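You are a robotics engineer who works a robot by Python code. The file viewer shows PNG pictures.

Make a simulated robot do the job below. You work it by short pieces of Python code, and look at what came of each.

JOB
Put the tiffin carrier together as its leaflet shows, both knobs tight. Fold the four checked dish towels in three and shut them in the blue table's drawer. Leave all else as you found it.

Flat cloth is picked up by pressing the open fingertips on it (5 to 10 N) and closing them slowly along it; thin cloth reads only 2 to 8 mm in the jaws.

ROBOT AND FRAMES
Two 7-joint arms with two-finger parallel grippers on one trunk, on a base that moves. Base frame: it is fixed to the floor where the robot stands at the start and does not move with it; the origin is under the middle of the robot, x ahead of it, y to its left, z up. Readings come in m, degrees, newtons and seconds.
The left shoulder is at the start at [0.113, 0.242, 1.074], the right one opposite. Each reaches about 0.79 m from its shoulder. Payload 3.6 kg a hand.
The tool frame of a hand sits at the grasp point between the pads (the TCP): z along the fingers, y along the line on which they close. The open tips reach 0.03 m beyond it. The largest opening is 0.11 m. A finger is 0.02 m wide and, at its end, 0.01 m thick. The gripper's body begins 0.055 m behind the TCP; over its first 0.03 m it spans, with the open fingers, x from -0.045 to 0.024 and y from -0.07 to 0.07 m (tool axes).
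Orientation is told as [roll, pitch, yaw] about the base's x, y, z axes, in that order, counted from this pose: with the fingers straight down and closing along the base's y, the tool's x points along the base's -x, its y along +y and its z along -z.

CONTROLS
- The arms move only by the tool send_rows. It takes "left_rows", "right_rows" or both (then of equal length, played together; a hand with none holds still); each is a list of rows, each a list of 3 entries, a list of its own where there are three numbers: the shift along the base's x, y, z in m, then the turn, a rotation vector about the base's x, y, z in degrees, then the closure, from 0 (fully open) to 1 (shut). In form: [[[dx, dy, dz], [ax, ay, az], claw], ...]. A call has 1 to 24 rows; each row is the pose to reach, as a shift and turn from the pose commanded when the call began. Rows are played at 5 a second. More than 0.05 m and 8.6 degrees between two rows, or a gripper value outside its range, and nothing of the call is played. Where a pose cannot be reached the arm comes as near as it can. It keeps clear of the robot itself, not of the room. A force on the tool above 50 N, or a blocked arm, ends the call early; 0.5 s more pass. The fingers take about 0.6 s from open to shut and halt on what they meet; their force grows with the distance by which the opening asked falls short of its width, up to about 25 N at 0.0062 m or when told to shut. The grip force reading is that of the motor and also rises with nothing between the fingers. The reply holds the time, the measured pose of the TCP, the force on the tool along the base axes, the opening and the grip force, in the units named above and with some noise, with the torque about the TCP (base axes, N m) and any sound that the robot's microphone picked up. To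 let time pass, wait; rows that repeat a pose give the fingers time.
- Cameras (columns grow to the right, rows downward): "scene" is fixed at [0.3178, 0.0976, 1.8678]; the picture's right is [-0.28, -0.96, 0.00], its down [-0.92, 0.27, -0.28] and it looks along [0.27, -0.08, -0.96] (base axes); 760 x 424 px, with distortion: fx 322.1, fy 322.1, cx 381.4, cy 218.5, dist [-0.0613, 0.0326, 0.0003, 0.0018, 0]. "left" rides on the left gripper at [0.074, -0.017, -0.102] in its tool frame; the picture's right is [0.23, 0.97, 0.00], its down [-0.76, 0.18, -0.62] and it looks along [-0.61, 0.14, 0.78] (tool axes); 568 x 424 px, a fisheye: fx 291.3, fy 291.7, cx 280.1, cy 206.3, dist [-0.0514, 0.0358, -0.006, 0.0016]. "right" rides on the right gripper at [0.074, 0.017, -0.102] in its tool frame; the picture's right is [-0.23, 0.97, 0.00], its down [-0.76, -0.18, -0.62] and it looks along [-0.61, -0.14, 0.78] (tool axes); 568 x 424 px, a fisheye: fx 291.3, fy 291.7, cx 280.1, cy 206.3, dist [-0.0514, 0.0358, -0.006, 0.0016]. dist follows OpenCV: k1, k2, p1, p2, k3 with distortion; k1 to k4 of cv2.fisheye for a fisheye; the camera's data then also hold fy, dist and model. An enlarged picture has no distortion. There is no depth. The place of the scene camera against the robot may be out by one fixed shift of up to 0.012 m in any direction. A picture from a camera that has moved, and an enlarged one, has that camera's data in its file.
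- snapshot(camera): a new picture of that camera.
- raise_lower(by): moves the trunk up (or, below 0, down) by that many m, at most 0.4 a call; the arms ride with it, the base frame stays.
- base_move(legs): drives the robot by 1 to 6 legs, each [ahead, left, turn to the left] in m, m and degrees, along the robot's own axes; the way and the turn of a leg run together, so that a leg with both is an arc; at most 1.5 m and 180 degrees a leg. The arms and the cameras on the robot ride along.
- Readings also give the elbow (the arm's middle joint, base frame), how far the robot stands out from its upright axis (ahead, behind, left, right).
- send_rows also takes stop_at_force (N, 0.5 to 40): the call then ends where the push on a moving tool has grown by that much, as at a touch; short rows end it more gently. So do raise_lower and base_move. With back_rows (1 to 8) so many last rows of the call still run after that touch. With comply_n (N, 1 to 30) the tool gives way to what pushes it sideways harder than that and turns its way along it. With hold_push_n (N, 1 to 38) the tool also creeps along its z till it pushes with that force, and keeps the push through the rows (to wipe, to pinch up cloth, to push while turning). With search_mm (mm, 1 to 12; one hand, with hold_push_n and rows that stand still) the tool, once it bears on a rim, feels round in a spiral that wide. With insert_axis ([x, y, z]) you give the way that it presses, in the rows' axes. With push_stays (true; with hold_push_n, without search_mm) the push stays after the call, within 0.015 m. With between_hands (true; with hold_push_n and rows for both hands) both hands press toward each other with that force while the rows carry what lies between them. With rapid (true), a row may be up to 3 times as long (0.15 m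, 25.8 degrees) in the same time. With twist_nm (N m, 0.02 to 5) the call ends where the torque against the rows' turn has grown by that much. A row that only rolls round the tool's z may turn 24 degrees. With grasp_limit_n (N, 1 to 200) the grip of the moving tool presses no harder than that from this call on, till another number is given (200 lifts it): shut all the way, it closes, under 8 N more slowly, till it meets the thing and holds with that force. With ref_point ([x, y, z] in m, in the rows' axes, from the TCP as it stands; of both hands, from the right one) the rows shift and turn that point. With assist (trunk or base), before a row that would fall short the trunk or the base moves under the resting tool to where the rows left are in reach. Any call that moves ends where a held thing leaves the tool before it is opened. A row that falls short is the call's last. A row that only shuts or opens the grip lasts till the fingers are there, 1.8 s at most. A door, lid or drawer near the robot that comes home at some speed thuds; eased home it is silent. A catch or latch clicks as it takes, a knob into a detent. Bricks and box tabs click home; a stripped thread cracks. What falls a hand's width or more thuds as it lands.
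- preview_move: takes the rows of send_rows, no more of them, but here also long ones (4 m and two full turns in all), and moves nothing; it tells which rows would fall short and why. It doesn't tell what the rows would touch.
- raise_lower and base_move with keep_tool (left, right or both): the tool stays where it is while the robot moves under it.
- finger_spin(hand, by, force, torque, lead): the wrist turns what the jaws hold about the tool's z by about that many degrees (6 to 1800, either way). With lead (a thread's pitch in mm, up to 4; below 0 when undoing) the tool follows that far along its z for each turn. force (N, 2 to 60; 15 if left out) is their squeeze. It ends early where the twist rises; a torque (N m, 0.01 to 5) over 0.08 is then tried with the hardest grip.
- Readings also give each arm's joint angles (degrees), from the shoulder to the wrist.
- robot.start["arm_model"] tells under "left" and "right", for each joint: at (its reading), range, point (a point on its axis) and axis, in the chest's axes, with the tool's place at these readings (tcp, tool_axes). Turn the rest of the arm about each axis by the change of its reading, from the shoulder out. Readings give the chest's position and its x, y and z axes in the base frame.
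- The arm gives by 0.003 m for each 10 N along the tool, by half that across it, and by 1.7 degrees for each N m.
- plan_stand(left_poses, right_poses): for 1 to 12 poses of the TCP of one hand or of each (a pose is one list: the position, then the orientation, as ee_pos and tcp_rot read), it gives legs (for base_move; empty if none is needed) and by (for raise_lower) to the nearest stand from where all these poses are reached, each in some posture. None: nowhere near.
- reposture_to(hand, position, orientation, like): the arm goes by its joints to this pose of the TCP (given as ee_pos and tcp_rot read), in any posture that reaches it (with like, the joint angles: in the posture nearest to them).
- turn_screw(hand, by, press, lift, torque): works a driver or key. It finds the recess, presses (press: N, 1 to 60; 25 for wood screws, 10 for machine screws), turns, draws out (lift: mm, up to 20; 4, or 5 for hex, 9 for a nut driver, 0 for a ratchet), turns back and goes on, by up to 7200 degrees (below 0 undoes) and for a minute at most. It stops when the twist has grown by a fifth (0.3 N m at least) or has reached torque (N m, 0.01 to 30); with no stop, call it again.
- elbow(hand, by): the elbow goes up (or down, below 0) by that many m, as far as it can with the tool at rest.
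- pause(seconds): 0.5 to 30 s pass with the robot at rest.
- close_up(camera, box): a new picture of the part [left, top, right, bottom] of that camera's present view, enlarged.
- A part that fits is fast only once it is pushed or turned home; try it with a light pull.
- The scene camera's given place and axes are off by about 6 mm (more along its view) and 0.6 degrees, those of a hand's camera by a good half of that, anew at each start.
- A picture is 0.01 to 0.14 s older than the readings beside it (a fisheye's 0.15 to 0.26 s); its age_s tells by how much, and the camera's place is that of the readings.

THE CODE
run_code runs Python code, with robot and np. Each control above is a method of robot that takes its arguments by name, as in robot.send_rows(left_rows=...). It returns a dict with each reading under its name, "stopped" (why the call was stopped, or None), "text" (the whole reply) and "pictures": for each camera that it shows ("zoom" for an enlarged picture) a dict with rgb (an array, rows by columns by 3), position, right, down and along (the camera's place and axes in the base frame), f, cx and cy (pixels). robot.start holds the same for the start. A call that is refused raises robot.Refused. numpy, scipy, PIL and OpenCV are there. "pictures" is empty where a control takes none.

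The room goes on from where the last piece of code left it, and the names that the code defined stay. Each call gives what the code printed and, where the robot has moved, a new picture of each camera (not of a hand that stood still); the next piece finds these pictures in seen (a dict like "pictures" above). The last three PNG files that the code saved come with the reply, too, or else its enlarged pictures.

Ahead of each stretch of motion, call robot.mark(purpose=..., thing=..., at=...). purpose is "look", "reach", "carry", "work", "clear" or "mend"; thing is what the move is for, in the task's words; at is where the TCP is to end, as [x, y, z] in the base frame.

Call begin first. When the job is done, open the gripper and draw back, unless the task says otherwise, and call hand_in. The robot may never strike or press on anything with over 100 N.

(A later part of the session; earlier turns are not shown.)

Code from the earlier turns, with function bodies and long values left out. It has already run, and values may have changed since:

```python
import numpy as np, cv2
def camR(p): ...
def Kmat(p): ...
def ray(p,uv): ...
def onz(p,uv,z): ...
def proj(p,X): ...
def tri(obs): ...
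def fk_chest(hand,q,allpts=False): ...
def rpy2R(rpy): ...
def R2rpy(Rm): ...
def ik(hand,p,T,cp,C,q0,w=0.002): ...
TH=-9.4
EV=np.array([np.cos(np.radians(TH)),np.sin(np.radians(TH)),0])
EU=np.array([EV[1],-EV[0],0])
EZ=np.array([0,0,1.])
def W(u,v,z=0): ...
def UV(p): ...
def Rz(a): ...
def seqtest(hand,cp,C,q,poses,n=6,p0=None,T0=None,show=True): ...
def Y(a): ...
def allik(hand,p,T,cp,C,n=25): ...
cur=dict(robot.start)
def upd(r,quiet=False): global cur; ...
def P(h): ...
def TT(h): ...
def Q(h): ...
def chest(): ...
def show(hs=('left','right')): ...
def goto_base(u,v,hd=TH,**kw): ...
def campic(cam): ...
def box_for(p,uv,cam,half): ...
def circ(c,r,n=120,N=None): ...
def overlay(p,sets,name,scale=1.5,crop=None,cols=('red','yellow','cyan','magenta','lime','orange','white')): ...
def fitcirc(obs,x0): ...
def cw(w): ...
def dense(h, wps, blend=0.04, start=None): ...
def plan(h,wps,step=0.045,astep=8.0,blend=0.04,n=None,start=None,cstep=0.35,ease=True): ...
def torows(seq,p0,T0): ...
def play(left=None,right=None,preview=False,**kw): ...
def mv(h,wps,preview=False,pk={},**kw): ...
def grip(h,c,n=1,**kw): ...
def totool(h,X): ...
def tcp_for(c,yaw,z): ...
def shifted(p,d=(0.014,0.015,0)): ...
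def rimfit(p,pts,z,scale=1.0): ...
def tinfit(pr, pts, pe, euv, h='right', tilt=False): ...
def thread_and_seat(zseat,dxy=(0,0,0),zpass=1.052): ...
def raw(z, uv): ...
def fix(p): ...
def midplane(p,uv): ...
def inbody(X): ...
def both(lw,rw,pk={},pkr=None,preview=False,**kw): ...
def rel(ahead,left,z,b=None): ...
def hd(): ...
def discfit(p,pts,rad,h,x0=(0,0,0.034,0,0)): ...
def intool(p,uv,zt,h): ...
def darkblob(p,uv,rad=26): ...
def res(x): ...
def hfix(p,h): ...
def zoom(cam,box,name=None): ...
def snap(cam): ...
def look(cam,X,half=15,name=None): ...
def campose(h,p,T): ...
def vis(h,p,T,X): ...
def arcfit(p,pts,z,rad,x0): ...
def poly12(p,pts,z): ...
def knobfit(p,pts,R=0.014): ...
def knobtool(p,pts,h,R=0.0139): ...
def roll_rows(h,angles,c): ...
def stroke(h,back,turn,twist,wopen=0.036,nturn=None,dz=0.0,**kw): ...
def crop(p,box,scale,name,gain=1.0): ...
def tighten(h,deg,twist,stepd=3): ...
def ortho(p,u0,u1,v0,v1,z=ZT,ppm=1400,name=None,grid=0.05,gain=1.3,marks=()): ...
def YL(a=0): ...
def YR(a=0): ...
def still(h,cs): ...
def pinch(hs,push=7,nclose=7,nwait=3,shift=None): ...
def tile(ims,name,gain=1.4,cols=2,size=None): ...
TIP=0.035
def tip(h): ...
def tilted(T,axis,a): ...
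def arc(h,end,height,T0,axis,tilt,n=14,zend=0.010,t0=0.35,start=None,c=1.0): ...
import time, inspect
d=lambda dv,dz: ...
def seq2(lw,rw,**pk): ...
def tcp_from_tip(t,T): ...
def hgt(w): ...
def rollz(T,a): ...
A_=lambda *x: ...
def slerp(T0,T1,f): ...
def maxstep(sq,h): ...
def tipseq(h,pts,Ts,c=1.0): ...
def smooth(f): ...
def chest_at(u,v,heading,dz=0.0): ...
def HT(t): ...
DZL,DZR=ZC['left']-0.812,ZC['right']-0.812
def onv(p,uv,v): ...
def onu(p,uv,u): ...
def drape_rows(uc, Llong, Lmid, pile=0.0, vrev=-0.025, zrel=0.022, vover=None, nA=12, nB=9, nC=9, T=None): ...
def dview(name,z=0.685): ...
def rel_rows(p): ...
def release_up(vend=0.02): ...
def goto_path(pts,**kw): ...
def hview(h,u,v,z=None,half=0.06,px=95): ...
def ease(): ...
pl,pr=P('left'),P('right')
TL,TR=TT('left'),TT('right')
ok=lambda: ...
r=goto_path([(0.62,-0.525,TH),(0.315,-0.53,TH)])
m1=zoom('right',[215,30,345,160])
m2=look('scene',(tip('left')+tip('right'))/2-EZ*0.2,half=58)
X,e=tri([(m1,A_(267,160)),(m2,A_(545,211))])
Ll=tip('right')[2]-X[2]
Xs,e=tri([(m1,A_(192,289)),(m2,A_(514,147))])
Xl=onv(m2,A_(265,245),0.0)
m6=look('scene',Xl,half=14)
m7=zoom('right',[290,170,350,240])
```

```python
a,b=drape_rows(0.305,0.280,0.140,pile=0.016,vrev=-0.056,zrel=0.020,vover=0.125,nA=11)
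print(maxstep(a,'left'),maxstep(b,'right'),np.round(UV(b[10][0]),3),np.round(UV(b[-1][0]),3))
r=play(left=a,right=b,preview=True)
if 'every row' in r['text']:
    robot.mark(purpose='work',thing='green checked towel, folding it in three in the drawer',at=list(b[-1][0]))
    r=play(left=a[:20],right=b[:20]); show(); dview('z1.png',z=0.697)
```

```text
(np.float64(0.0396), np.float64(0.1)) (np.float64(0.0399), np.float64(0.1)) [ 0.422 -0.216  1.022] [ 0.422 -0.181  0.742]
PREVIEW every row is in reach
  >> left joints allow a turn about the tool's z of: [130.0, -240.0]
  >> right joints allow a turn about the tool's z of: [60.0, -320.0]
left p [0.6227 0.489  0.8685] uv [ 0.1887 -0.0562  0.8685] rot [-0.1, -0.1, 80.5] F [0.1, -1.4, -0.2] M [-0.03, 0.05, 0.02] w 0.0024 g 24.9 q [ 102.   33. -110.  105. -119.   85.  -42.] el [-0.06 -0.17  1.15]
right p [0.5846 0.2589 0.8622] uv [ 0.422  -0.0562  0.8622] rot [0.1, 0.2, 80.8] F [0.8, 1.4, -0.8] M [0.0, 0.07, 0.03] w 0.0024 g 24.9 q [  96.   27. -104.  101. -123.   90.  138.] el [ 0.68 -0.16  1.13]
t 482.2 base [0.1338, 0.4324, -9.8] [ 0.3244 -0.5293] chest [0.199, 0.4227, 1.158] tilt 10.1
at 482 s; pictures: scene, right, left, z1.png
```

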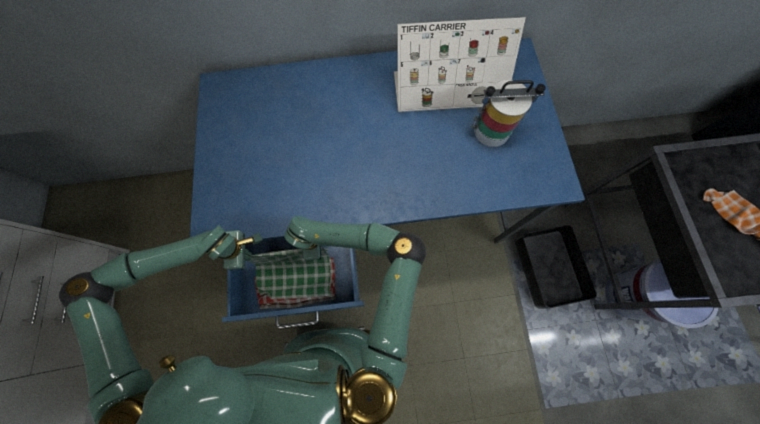

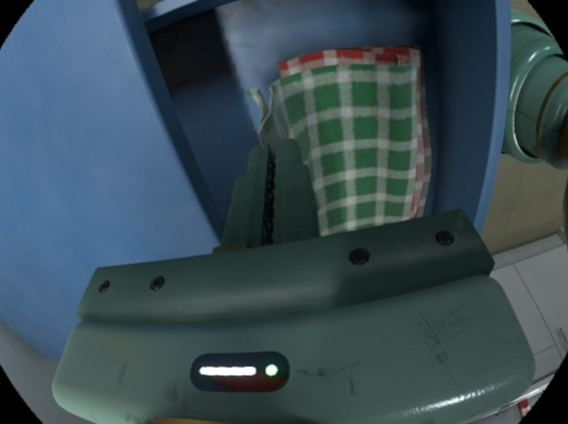

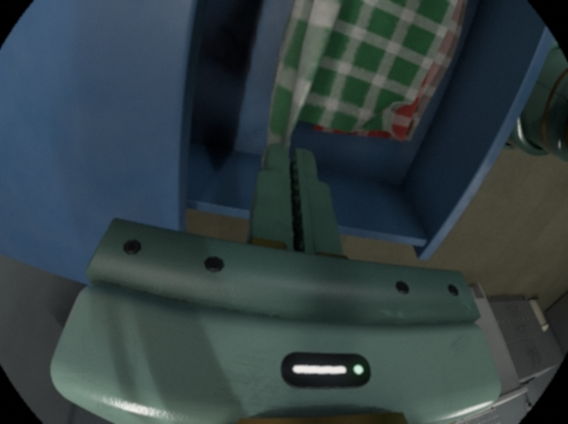

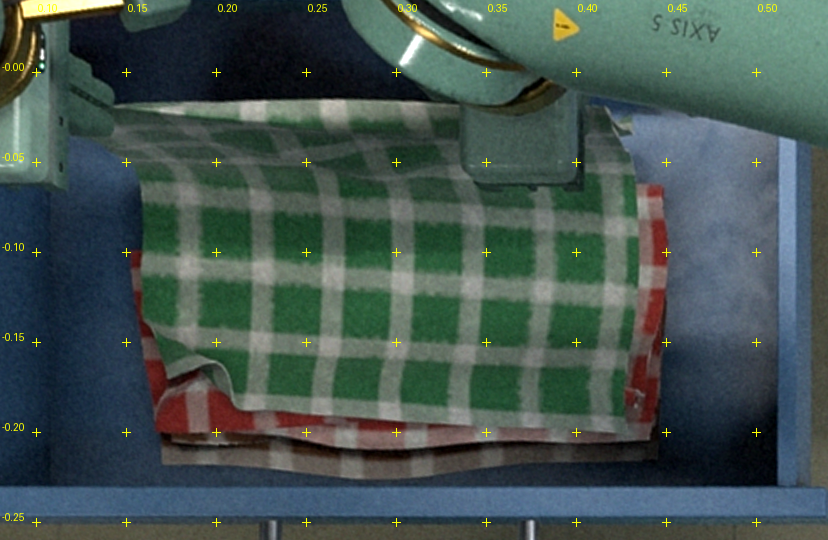

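```python
m6=zoom('left',[360,80,440,150]); m7=look('scene',W(0.185,-0.16,0.70),half=12)
tile([m6,cv2.resize(m7['rgb'][:,169:591],(568,568))],'z3.png',gain=1.9)
r=play(left=a[20:]+[a[-1]],right=b[20:]+[b[-1]]); show()
dview('z1.png',z=0.70)
tile([zoom('left',[130,0,400,230]),zoom('right',[130,30,380,230])],'z2.png',gain=1.5)
```

```text
>> left joints allow a turn about the tool's z of: [180.0, -210.0]
  >> right joints allow a turn about the tool's z of: [30.0, -360.0]
left p [0.4995 0.51   0.7482] uv [ 0.1881 -0.1812  0.7482] rot [0.0, 0.1, 80.6] F [0.0, -2.2, -0.2] M [-0.09, 0.04, 0.03] w 0.0024 g 25.1 q [  85.   34. -118.  119. -143.   78.  -17.] el [-0.07 -0.18  1.07]
right p [0.461  0.2794 0.7416] uv [ 0.4219 -0.1815  0.7416] rot [-0.2, 0.0, 80.6] F [0.9, 2.4, -0.7] M [0.03, 0.09, 0.03] w 0.0024 g 24.9 q [  80.   28. -113.  114. -146.   83.  162.] el [ 0.69 -0.18  1.04]
t 486.4 base [0.1338, 0.4324, -9.8] [ 0.3244 -0.5293] chest [0.1985, 0.4228, 1.1587] tilt 10.0
at 486 s; pictures: scene, right, left, z3.png, z1.png, z2.png
```

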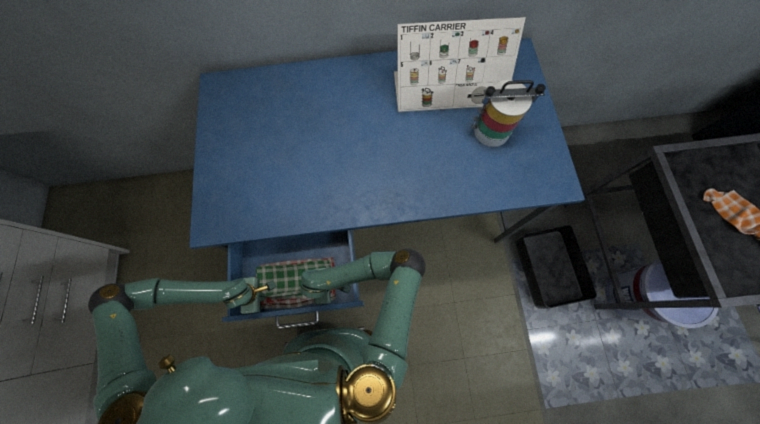

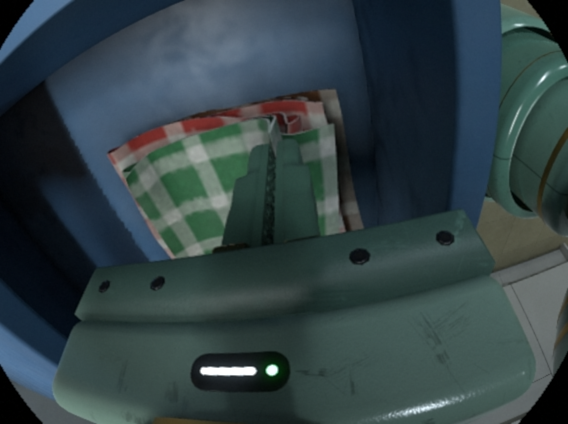

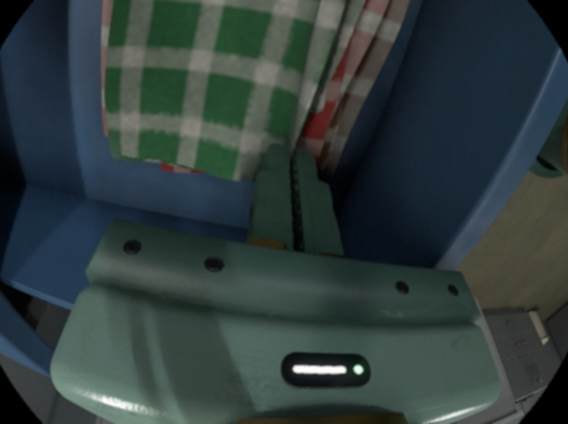

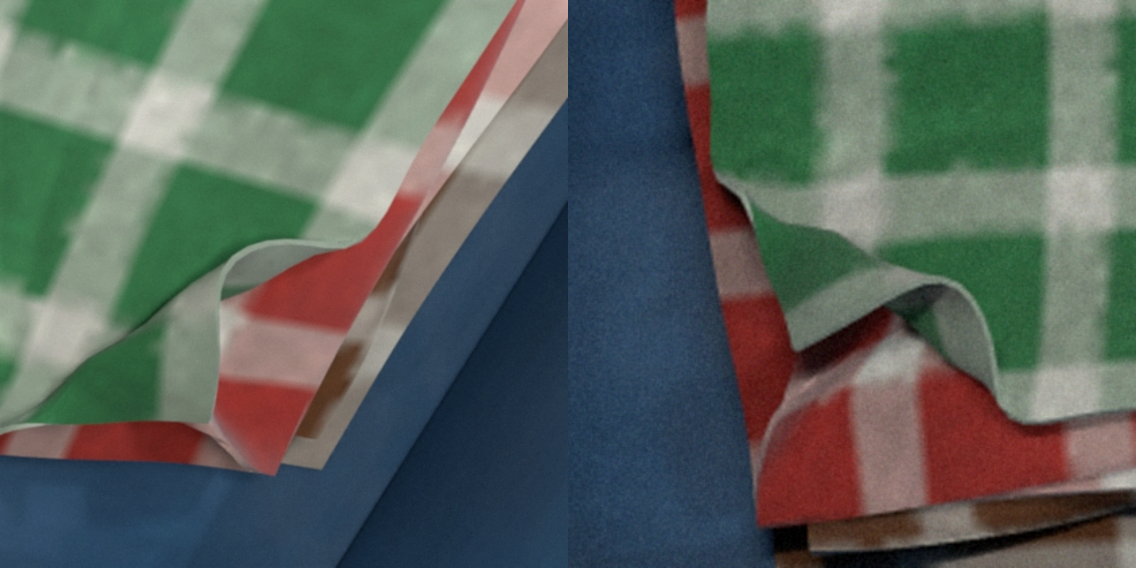

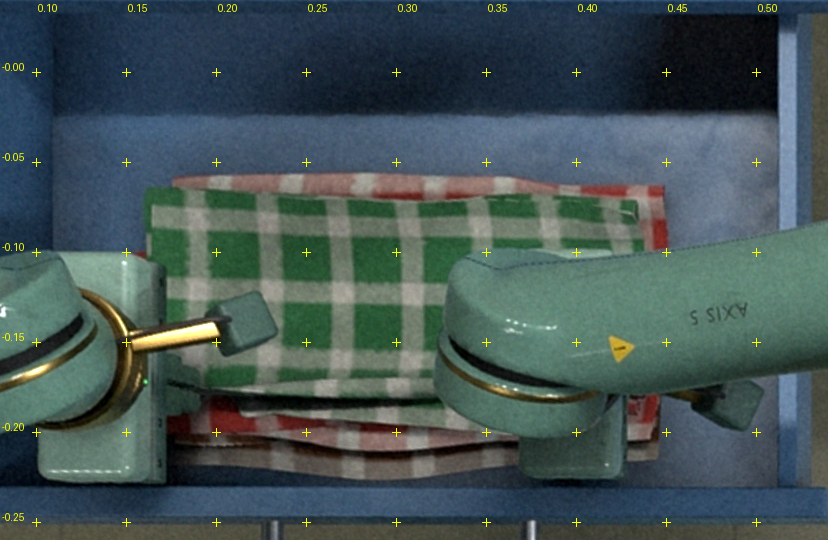

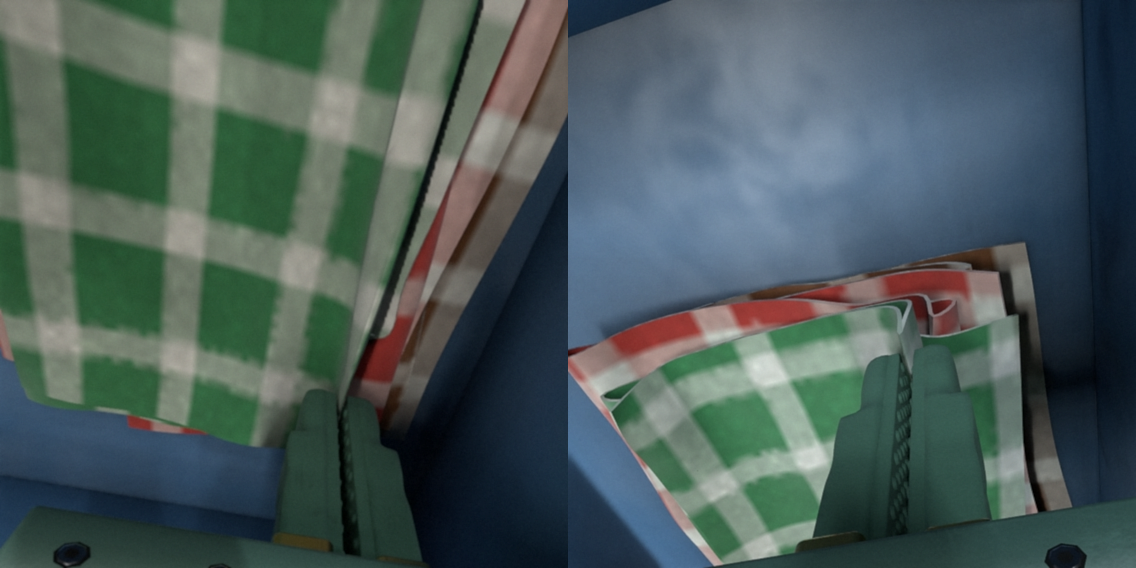

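```python
def rel_rows(p):
    return [(p+EZ*0.001-EV*0.004,YR(0),cw(0.014)),(p+EZ*0.005-EV*0.018,YR(0),cw(0.03)),(p+EZ*0.035-EV*0.022,YR(0),cw(0.03))]
pl,pr=P('left'),P('right'); c=cw(0.034)
a=rel_rows(pl); b=rel_rows(pr)
a+=plan('left',[(W(0.19,-0.13,1.02),YR(0),c)],start=a[-1],n=8); b+=plan('right',[(W(0.47,-0.13,1.02),YR(0),c)],start=b[-1],n=8)
print(maxstep(a,'left'),maxstep(b,'right'))
robot.mark(purpose='clear',thing='green checked towel',at=list(b[-1][0]))
r=play(left=a,right=b); show()
dview('z1.png',z=0.70)
so=zoom('scene',[660,150,760,270],name='z2.png')
tile([so],'z2.png',gain=1.7,cols=1)
so2=zoom('scene',[490,120,760,424]); tile([so2],'z3.png',gain=1.9,cols=1)
```

```text
(np.float64(0.037), np.float64(0.1)) (np.float64(0.0386), np.float64(0.2))
  >> left joints allow a turn about the tool's z of: [130.0, -240.0]
  >> right joints allow a turn about the tool's z of: [70.0, -310.0]
left p [0.5501 0.5002 1.019 ] uv [ 0.1895 -0.1297  1.019 ] rot [-0.1, 0.1, 80.5] F [0.4, -0.2, 0.1] M [0.04, 0.05, 0.01] w 0.0334 g 0.0 q [ 119.   39. -100.  124. -108.  101.  -38.] el [-0.09 -0.19  1.23]
right p [0.5038 0.2227 1.019 ] uv [ 0.4709 -0.13    1.019 ] rot [-0.2, -0.2, 80.3] F [0.6, 0.1, -0.6] M [-0.02, 0.09, 0.01] w 0.0334 g 0.1 q [ 114.   42.  -95.  124. -112.  106.  138.] el [ 0.75 -0.2   1.22]
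t 489.7 base [0.1338, 0.4324, -9.8] [ 0.3244 -0.5293] chest [0.1988, 0.4225, 1.1571] tilt 10.1
at 490 s; pictures: scene, right, left, z1.png, z2.png, z3.png
```

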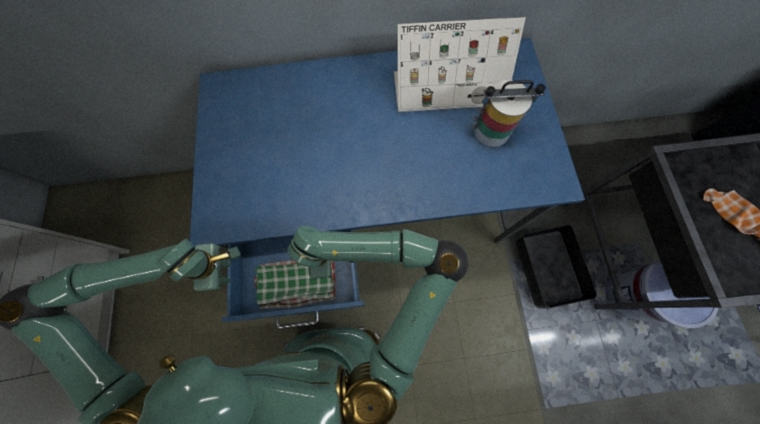

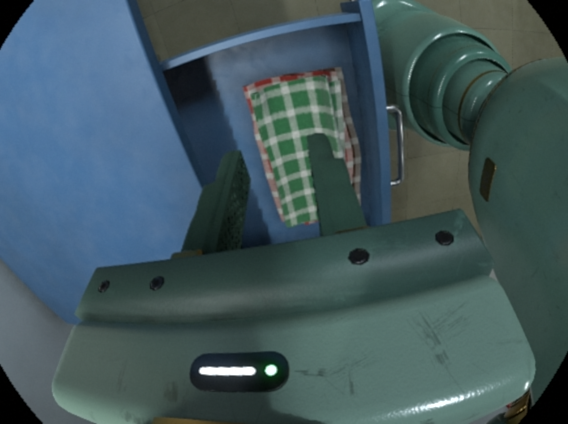

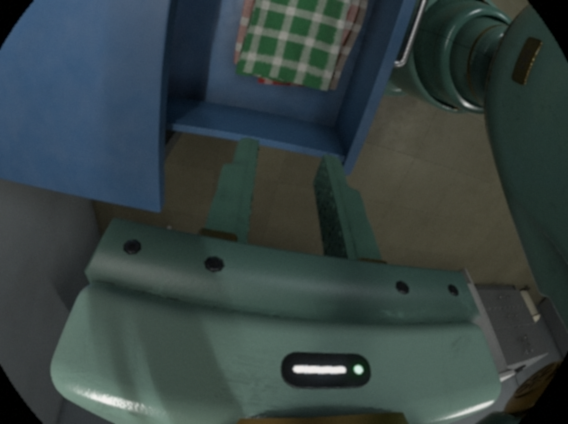

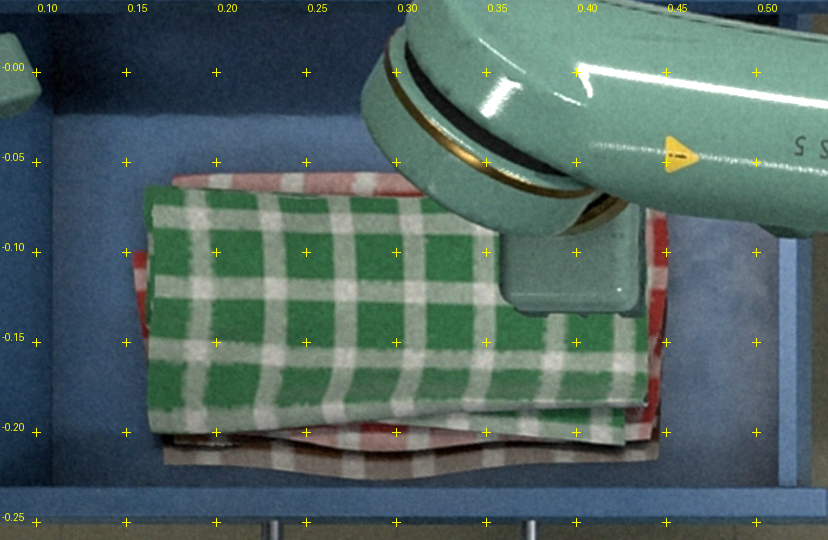

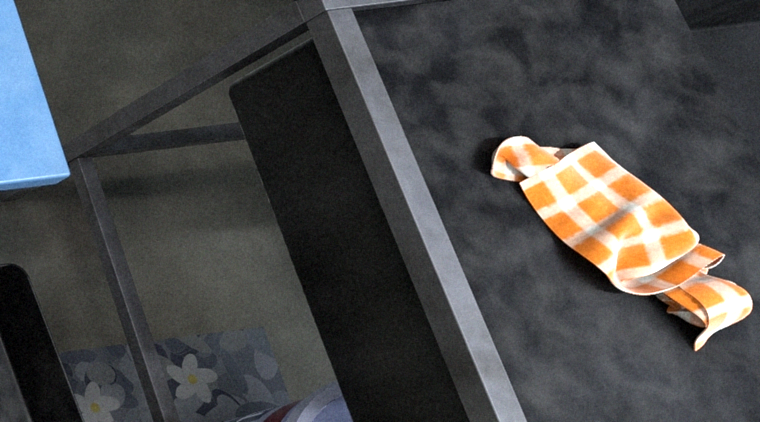

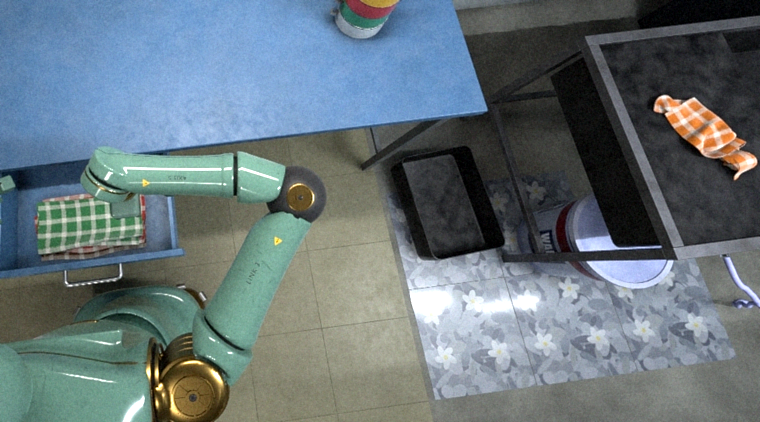

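```python
foot=onz(so2,A_(503,258),0.0); print('foot near',np.round(foot,3),np.round(UV(foot),3))
def above(p,uv,X):
    o=np.array(p['position']); dd=ray(p,uv)[0]; t=((X-o)[:2]@dd[:2])/(dd[:2]@dd[:2]); return o+dd*t
top=above(so2,A_(675,255),foot); print('top',np.round(top,3),np.round(UV(top),3))
zt=top[2]
for nm,pt in [('corner near',(676,250)),('corner far',(586,37)),('edge right near',(759,238)),('edge right far',(759,19)),('towel a',(660,103)),('towel b',(742,170))]:
    X=onz(so2,A_(*pt),zt); print(nm,np.round(X,3),np.round(UV(X),3))
for nm,pt,z in [('tub',(392,165),0.15),('tub',(470,147),0.15),('tub',(504,246),0.15),('tub',(420,260),0.15),('tub0',(392,165),0.08),('tub0',(420,260),0.08),('rug',(433,398),0),('rug',(386,160),0),('rug',(736,356),0),('table leg',(364,166),0)]:
    X=onz(so2,A_(*pt),z); print(nm,np.round(X,3),np.round(UV(X),3))
O0=onz(so2,A_(700,130),zt)
good=[]
for k,v in list(globals().items()):
    if isinstance(v,dict) and 'rgb' in v and 'position' in v:
        try:
            dv=O0-np.array(v['position'])
            if dv@np.array(v['along'])<=0 or v['position'][2]>1.8: continue
            uv=proj(v,O0); Hh,Ww=v['rgb'].shape[:2]
            if 5<uv[0]<Ww-5 and 5<uv[1]<Hh-5: good.append((float(v['f'])/np.linalg.norm(dv),k,np.round(uv).tolist(),np.round(UV(np.array(v['position'])),2).tolist()))
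        except Exception as e: pass
good.sort(reverse=True)
for g in good[:8]: print(g)
if good: tile([globals()[g[1]] for g in good[:4]] if len(good)>=4 else [globals()[good[0][1]]],'z1.png',size=(568,568),cols=2 if len(good)>=4 else 1)
so3=zoom('scene',[698,180,760,245]); tile([so3],'z2.png',gain=1.05,cols=1)
```

```text
foot near [ 0.018 -1.048  0.   ] [ 1.804 -0.401  0.   ]
top [ 0.014 -1.047  0.696] [ 1.804 -0.406  0.696]
corner near [ 0.024 -1.057  0.696] [ 1.812 -0.394  0.696]
corner far [ 0.641 -1.156  0.696] [1.808 0.231 0.696]
edge right near [-0.01  -1.28   0.696] [ 2.037 -0.391  0.696]
edge right far [ 0.546 -1.685  0.696] [2.346 0.223 0.696]
towel a [ 0.393 -1.247  0.696] [1.939 0.001 0.696]
towel b [ 0.158 -1.349  0.696] [ 2.078 -0.214  0.696]
tub [ 0.497 -0.698  0.15 ] [1.38  0.013 0.15 ]
tub [ 0.476 -1.031  0.15 ] [1.713 0.047 0.15 ]
tub [ 0.082 -0.98   0.15 ] [ 1.726 -0.35   0.15 ]
tub [ 0.125 -0.652  0.15 ] [ 1.396 -0.361  0.15 ]
tub0 [ 0.503 -0.73   0.08 ] [1.411 0.025 0.08 ]
tub0 [ 0.117 -0.683  0.08 ] [ 1.428 -0.364  0.08 ]
rug [-0.37  -0.556  0.   ] [ 1.382 -0.865  0.   ]
rug [ 0.54  -0.751  0.   ] [1.426 0.064 0.   ]
rug [-0.566 -1.736  0.   ] [ 2.578 -0.865  0.   ]
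table leg [ 0.542 -0.649  0.   ] [1.324 0.05  0.   ]
(np.float64(164.01588235308856), 'l', [191.0, 402.0], [0.29, 0.21, 0.97])
at 490 s; pictures: z1.png, z2.png
```

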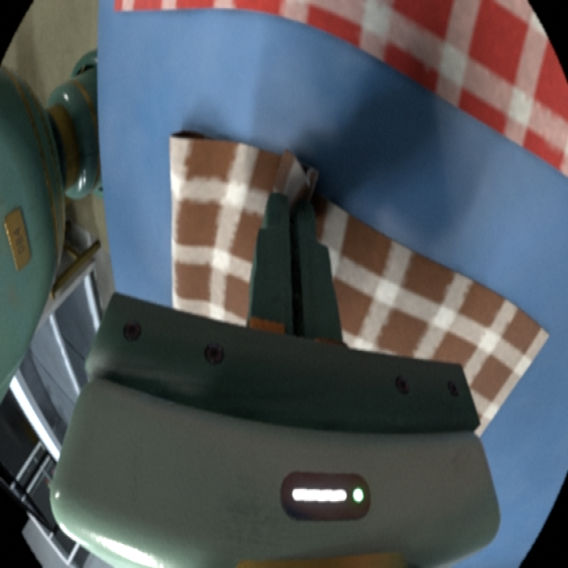

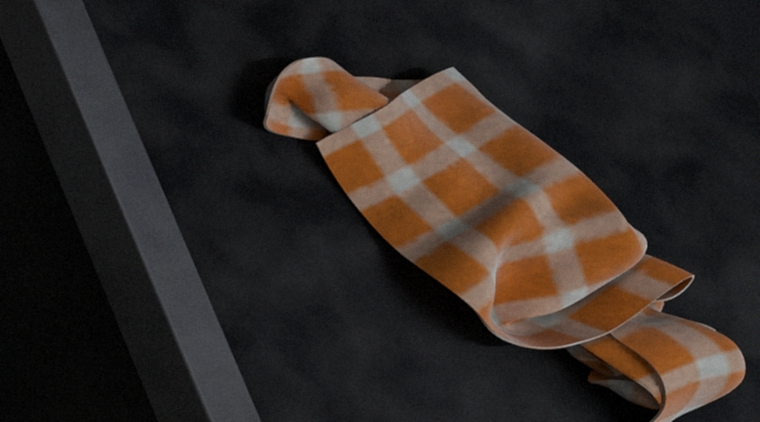

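```python
pts=[(403,181),(460,147),(412,99),(367,126),(452,230),(520,193)]
for z in (0.70,0.76,0.82,0.88):
    X=[onz(so3,A_(*p),z) for p in pts]
    print(z,[round(float(np.linalg.norm(X[i]-X[j])),4) for i,j in [(0,1),(1,2),(2,3),(3,0),(0,4),(1,5),(4,5)]],np.round(UV(X[0]),3),'edge u',np.round(UV(onz(so2,A_(676,250),z)),3),np.round(UV(onz(so2,A_(586,37),z)),3))
so4=zoom('scene',[570,230,760,340]); tile([so4],'z1.png',gain=2.2,cols=1)
so5=zoom('scene',[560,120,700,220]); tile([so5],'z2.png',gain=2.4,cols=1)
```

```text
0.7 [0.0461, 0.0365, 0.0368, 0.0368, 0.0365, 0.0395, 0.053] [ 1.976 -0.062  0.7  ] edge u [ 1.807 -0.394  0.7  ] [1.804 0.229 0.7  ]
0.76 [0.0437, 0.0346, 0.0349, 0.0349, 0.0347, 0.0375, 0.0503] [ 1.907 -0.074  0.76 ] edge u [ 1.746 -0.388  0.76 ] [1.743 0.203 0.76 ]
0.82 [0.0414, 0.0327, 0.033, 0.0331, 0.0328, 0.0354, 0.0476] [ 1.837 -0.085  0.82 ] edge u [ 1.685 -0.383  0.82 ] [1.682 0.176 0.82 ]
0.88 [0.039, 0.0309, 0.0311, 0.0312, 0.0309, 0.0334, 0.0449] [ 1.768 -0.097  0.88 ] edge u [ 1.625 -0.377  0.88 ] [1.622 0.15  0.88 ]
at 490 s; pictures: z1.png, z2.png
```

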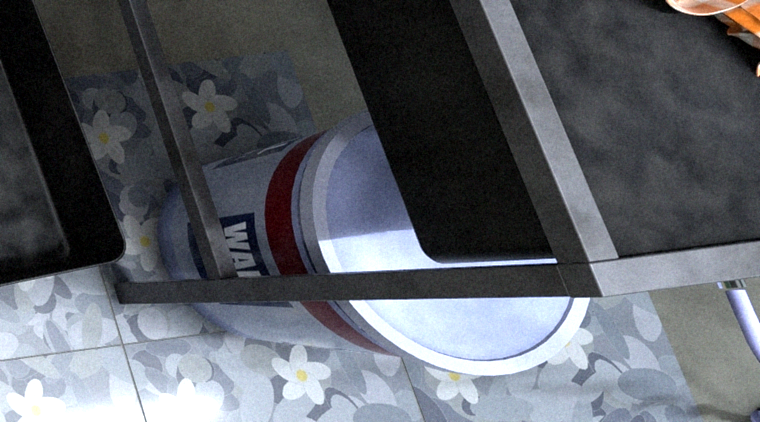

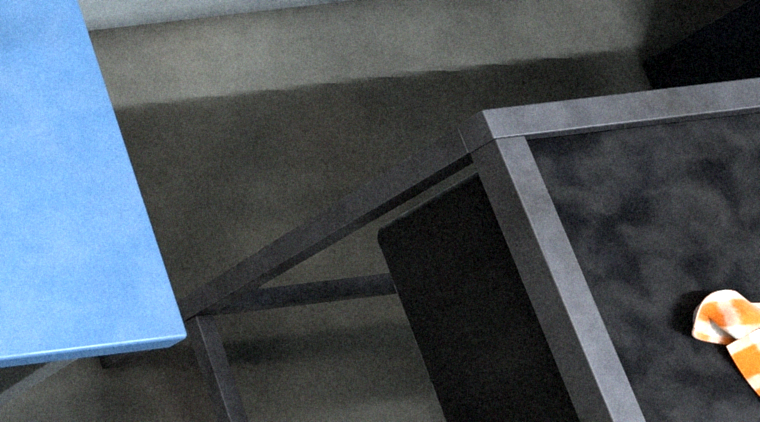

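```python
for nm,pt,z in [('bucket top',(625,287),0.33),('bucket top',(672,262),0.33),('bucket top',(575,262),0.33),('hook',(726,257),0.62),('hook',(757,302),0.55)]:
    print(nm,np.round(UV(onz(so2,A_(*pt),z)),3))
print('chair',UV(np.array([-0.66,-0.46,0])),UV(np.array([-0.66,0.14,0])))
robot.mark(purpose='reach',thing='orange checked towel',at=list(W(2.0,-0.15,0.80)))
r=goto_path([(1.0,-0.66,TH-15),(1.58,-0.70,TH-50)]); print(r['stopped']); show()
```

```text
bucket top [ 1.966 -0.521  0.33 ]
bucket top [ 2.153 -0.463  0.33 ]
bucket top [ 1.831 -0.424  0.33 ]
hook [ 2.016 -0.436  0.62 ]
hook [ 2.124 -0.571  0.55 ]
chair [ 1.3345 -1.1667  0.    ] [ 0.7425 -1.2647  0.    ]
None
left p [ 0.0872 -1.0418  1.0187] uv [ 1.7864 -0.3345  1.0187] rot [-0.1, 0.1, 31.1] F [-0.1, -0.1, 0.0] M [0.02, -0.01, 0.01] w 0.0334 g 0.1 q [ 119.   39. -100.  124. -108.  101.  -38.] el [ 1.55 -0.16  1.23]
right p [-0.1529 -1.1882  1.0195] uv [ 1.9701 -0.5475  1.0195] rot [0.3, -0.2, 30.9] F [0.5, -0.4, -0.5] M [0.07, 0.08, 0.0] w 0.0334 g 0.0 q [ 114.   41.  -95.  124. -112.  106.  138.] el [ 2.1  -0.81  1.22]
t 498.1 base [-0.2343, -0.7699, -59.2] [ 1.5707 -0.6961] chest [-0.2005, -0.826, 1.1573] tilt 10.1
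at 498 s; pictures: scene, right, left
```

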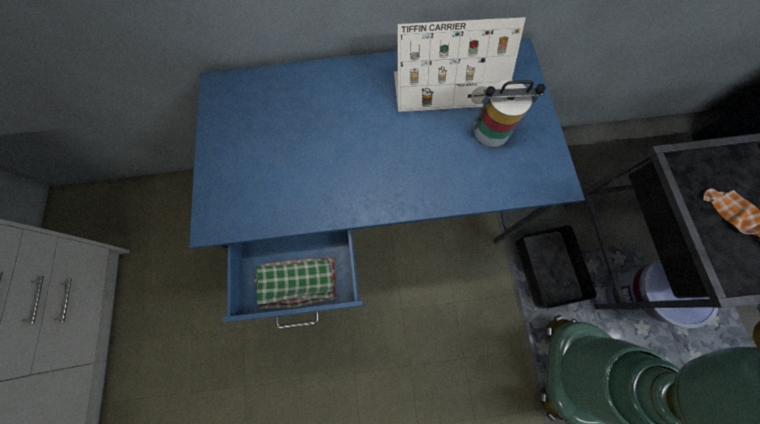

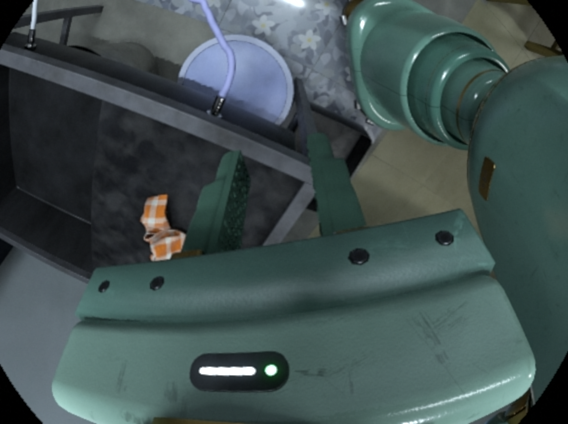

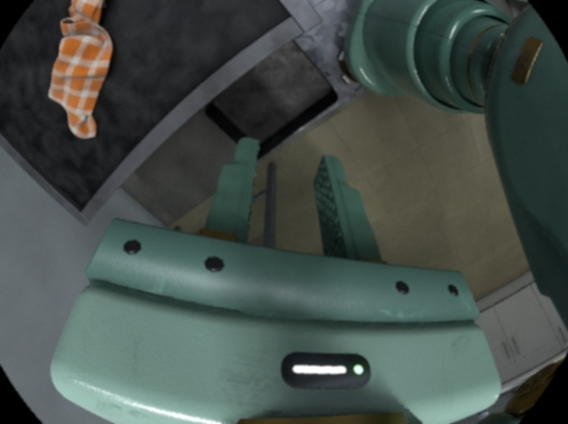

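```python
o1=zoom('left',[20,0,150,150]); o2=zoom('right',[115,175,210,275]); o3=zoom('scene',[700,182,760,240])
tile([o1,o2],'z1.png',gain=1.15); tile([o3],'z2.png',gain=1.1,cols=1)
o4=zoom('left',[40,65,115,145]); o5=zoom('left',[45,0,125,70])
tile([o4,o5],'z3.png',gain=1.15)
```

```text
at 498 s; pictures: z1.png, z2.png, z3.png
```

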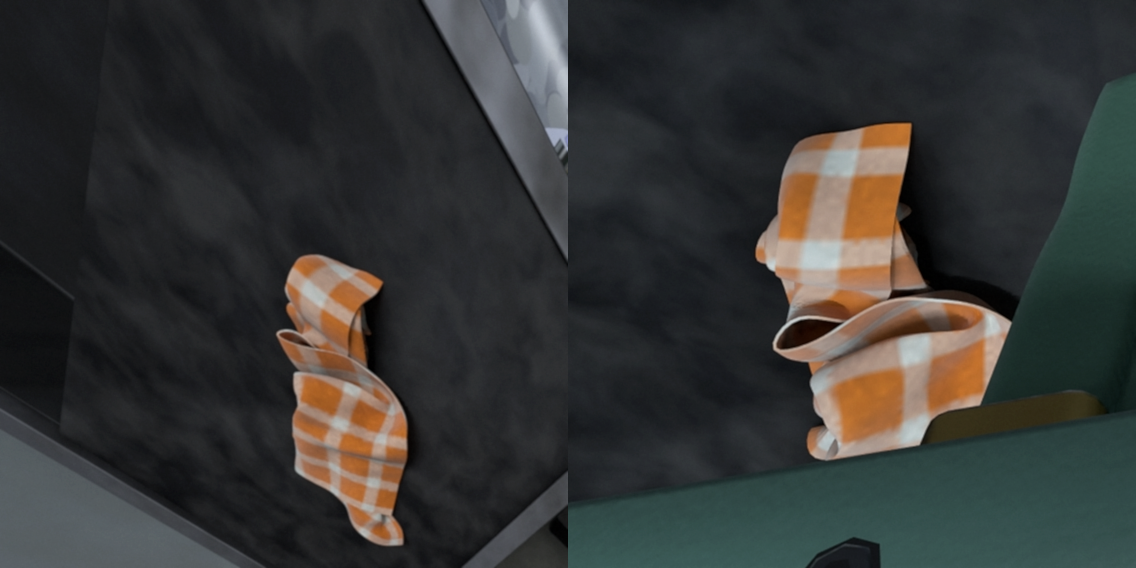

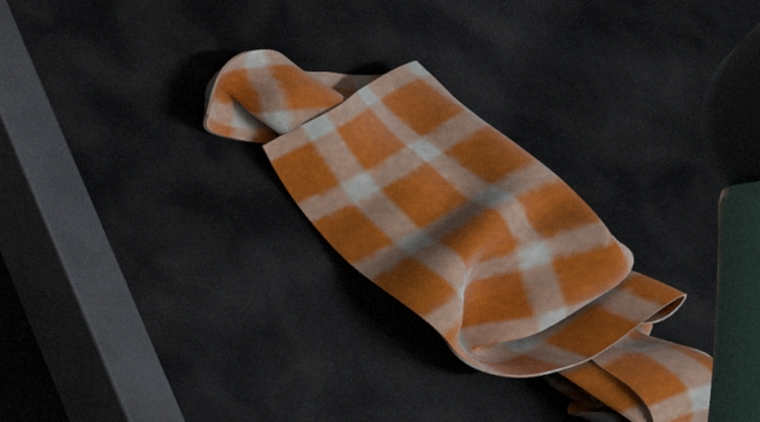

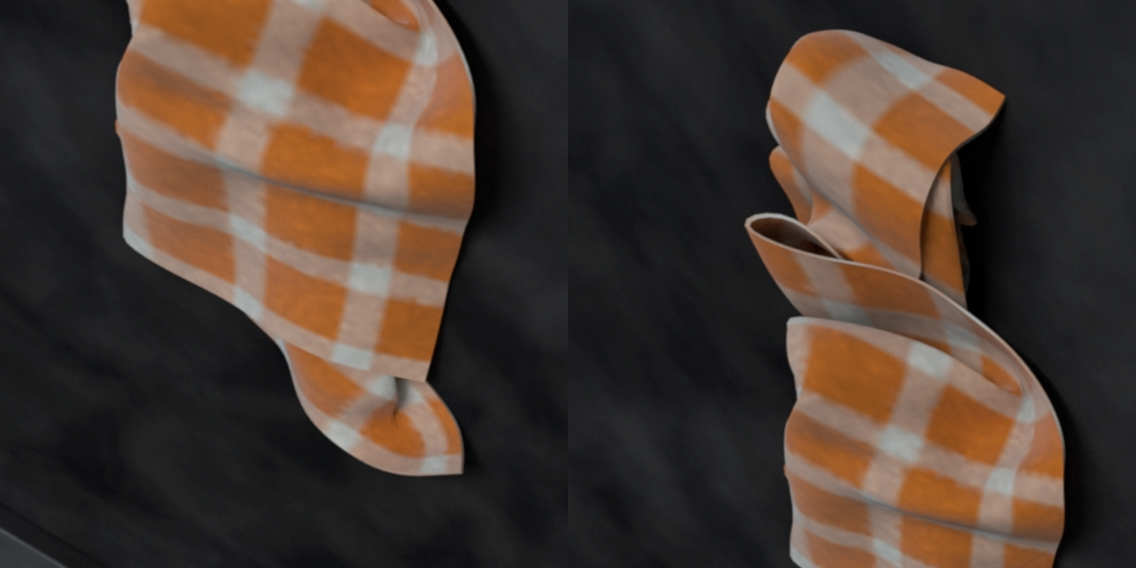

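```python
o6=zoom('right',[132,185,185,240]); tile([o5,o6],'z1.png',gain=1.15)
def T2(nm,obs):
    X,e=tri([(p,A_(*uv)) for p,uv in obs]); print(nm,np.round(UV(X),4),np.round(e,4)); return X
XC=T2('corner',[(o5,(437,96)),(o2,(343,123))])
T2('corner+scene',[(o5,(437,96)),(o2,(343,123)),(so,(697,350))])
T2('x1',[(o5,(903-568,69)),(o2,(843-568,162))])
T2('x2',[(o5,(838-568,125)),(o2,(823-568,255))])
T2('edge s2',[(o5,(922-568,207)),(o2,(891-568,252))])
T2('top corner',[(o4,(427,381)),(o3,(263,147))])
T2('far corner',[(o4,(462,473)),(o3,(207,130))])
T2('loop',[(o5,(746-568,219)),(o2,(774-568,346)),(o3,(686,296))])
T2('under tip',[(o5,(975-568,222)),(o2,(910-568,211))])
sl=snap('left'); sr=snap('right')
```

```text
corner [ 2.0576 -0.2349  0.6922] [0.0028 0.0028]
corner+scene [ 2.0574 -0.235   0.6903] [0.0039 0.0017 0.0025]
x1 [ 2.0754 -0.2165  0.7069] [0.0035 0.0035]
x2 [ 2.0684 -0.1946  0.7349] [0.0032 0.0032]
edge s2 [ 2.0483 -0.1899  0.7189] [0.0043 0.0043]
top corner [ 1.942 -0.03   0.698] [0.0039 0.0039]
far corner [ 1.9069 -0.0167  0.7105] [0.0078 0.0078]
loop [ 2.075  -0.1438  0.7392] [0.005  0.0015 0.0037]
under tip [ 2.0481 -0.1892  0.6917] [0.0029 0.0029]
at 498 s; pictures: z1.png
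```

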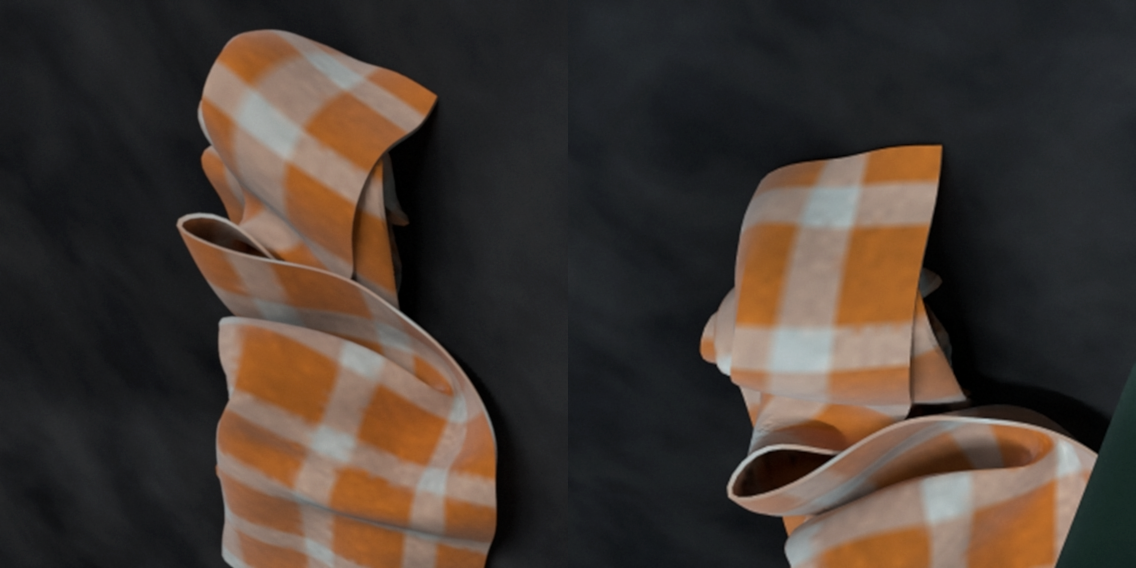

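```python
def YH(a): return YR(a)   # closing along the direction turned a degrees left from v, camera on the right
aO=-75
TO=tilted(YR(aO),Rz(aO)@EU,42); print('z',np.round([TO[:,2]@EU,TO[:,2]@EV,TO[2,2]],2),'x',np.round([TO[:,0]@EU,TO[:,0]@EV,TO[2,0]],2))
tg=W(2.068,-0.209,0.712)
pre=tg-TO[:,2]*(TIP+0.055)
cp,C=chest(); seqtest('left',cp,C,Q('left'),[('pre',pre,TO),('g',tg-TO[:,2]*TIP,TO)])
sq=plan('left',[(pre,TO,cw(0.035))]); sq+=[sq[-1]]*2
r=play(left=sq,preview=True)
if 'every row' in r['text']:
    r=play(left=sq); show(['left'])
    o7=look('left',W(2.06,-0.21,0.705),half=75,name='z1.png')
    o8=look('right',W(2.06,-0.21,0.705),half=22,name='z2.png')
```

```text
z [ 0.65  0.17 -0.74] x [ 0.26 -0.97 -0.  ]
pre      [  82.   22. -106.   75. -153.   39.  -39.] e 0.0000 0.0 worst 0.0000 elbow [ 1.63 -0.21  1.05]
g        [  77.   11. -107.   53. -141.   28.  -47.] e 0.0000 0.0 worst 0.0000 elbow [ 1.67 -0.25  1.03]
PREVIEW every row is in reach
  >> left joints allow a turn about the tool's z of: [190.0, -240.0]
left p [ 0.1597 -1.2801  0.7791] uv [ 2.0097 -0.2241  0.7791] rot [-42.0, 0.0, 5.6] F [0.2, -0.4, 0.1] M [0.05, 0.02, 0.0] w 0.0334 g 0.1 q [  81.   22. -105.   75. -153.   40.  -39.] el [ 1.63 -0.21  1.05]
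t 500.6 base [-0.2343, -0.7699, -59.2] [ 1.5707 -0.6961] chest [-0.2003, -0.8258, 1.1573] tilt 10.1
at 501 s; pictures: scene, left, z1.png, z2.png
```

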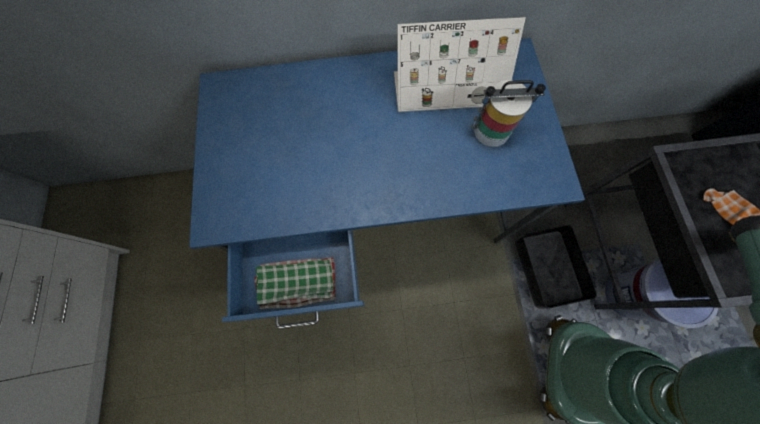

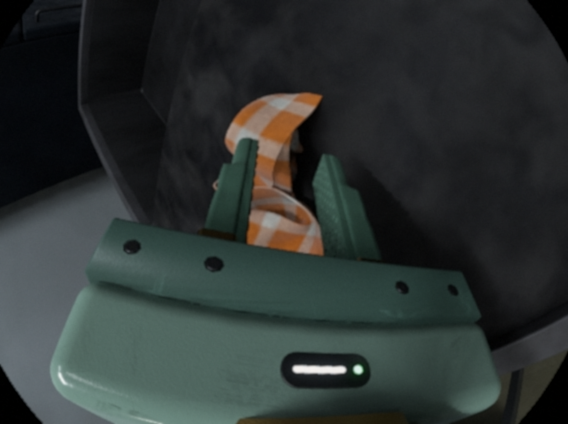

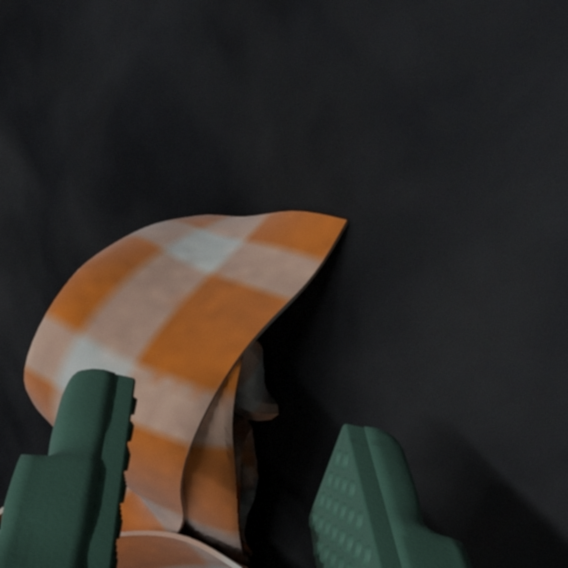

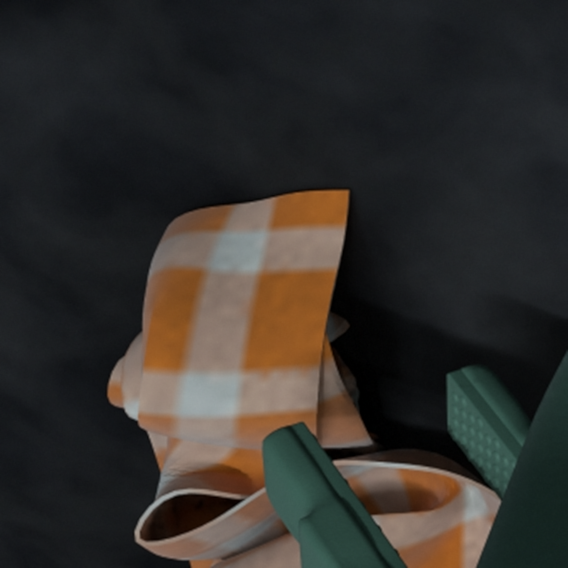

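```python
Xc=T2('corner',[(o5,(437,96)),(o7,(348,219))])
T2('corner L2+R',[(o8,(349,190)),(o7,(348,219))])
Xe1=T2('edge s1 end',[(o5,(400,140)),(o7,(290,298))])
T2('edge s1 end L2+R',[(o8,(340,267)),(o7,(290,298))])
Xe2=T2('edge s2 start',[(o5,(359,194)),(o7,(216,391))])
T2('edge s2 start L2+R',[(o8,(320,371)),(o7,(216,391))])
Xx1=T2('x1',[(o5,(335,69)),(o7,(205,250))])
Xu=T2('under tip',[(o5,(407,222)),(o7,(278,412))])
for nm,X in [('corner',Xc),('e1',Xe1),('e2',Xe2),('x1',Xx1),('under',Xu)]: print(nm,np.round(TO.T@(X-tg),4))
```

```text
corner [ 2.0585 -0.2352  0.6995] [0.0016 0.0016]
corner L2+R [ 2.057  -0.2375  0.6983] [0.0043 0.0043]
edge s1 end [ 2.0665 -0.2078  0.6889] [0.0013 0.0013]
edge s1 end L2+R [ 2.0517 -0.2255  0.7135] [0.0047 0.0047]
edge s2 start [ 2.0644 -0.1835  0.7007] [0.002 0.002]
edge s2 start L2+R [ 2.0451 -0.214   0.7368] [0.0036 0.0036]
x1 [ 2.0717 -0.2204  0.722 ] [0.0011 0.0011]
under tip [ 2.0513 -0.1877  0.6942] [0.0015 0.0015]
corner [ 0.0228  0.0202 -0.0014]
e1 [-0.0016  0.0164  0.0164]
e2 [-0.0256  0.0053  0.0105]
x1 [ 0.012  -0.0072 -0.007 ]
under [-0.0248  0.0198  0.0061]
at 501 s; pictures: none, as the robot has not moved
```

```python
robot.mark(purpose='reach',thing='orange checked towel',at=list(tcp_from_tip(W(2.071,-0.219,0.704),TO)))
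s42=np.sin(np.radians(42)); hg=lambda w: 0.692+0.002+(w/2+0.010)*s42
sq=plan('left',[(tcp_from_tip(W(2.068,-0.219,hg(0.035)),TO),TO,cw(0.035))],step=0.022); sq+=[sq[-1]]
r=play(left=sq); show(['left'])
o9=look('left',tip('left'),half=85,name='z1.png'); look('right',tip('left'),half=22,name='z2.png');
```

```text
>> left joints allow a turn about the tool's z of: [180.0, -250.0]
left p [ 0.1526 -1.3138  0.7397] uv [ 2.0441 -0.2256  0.7397] rot [-41.9, 0.1, 5.6] F [0.7, 2.1, 4.0] M [0.12, -0.01, -0.01] w 0.0331 g 0.0 q [  77.   12. -105.   56. -145.   31.  -45.] el [ 1.67 -0.25  1.02]
t 501.8 base [-0.2343, -0.7698, -59.2] [ 1.5706 -0.6961] chest [-0.2006, -0.8249, 1.1575] tilt 10.1
at 502 s; pictures: scene, left, z1.png, z2.png
```

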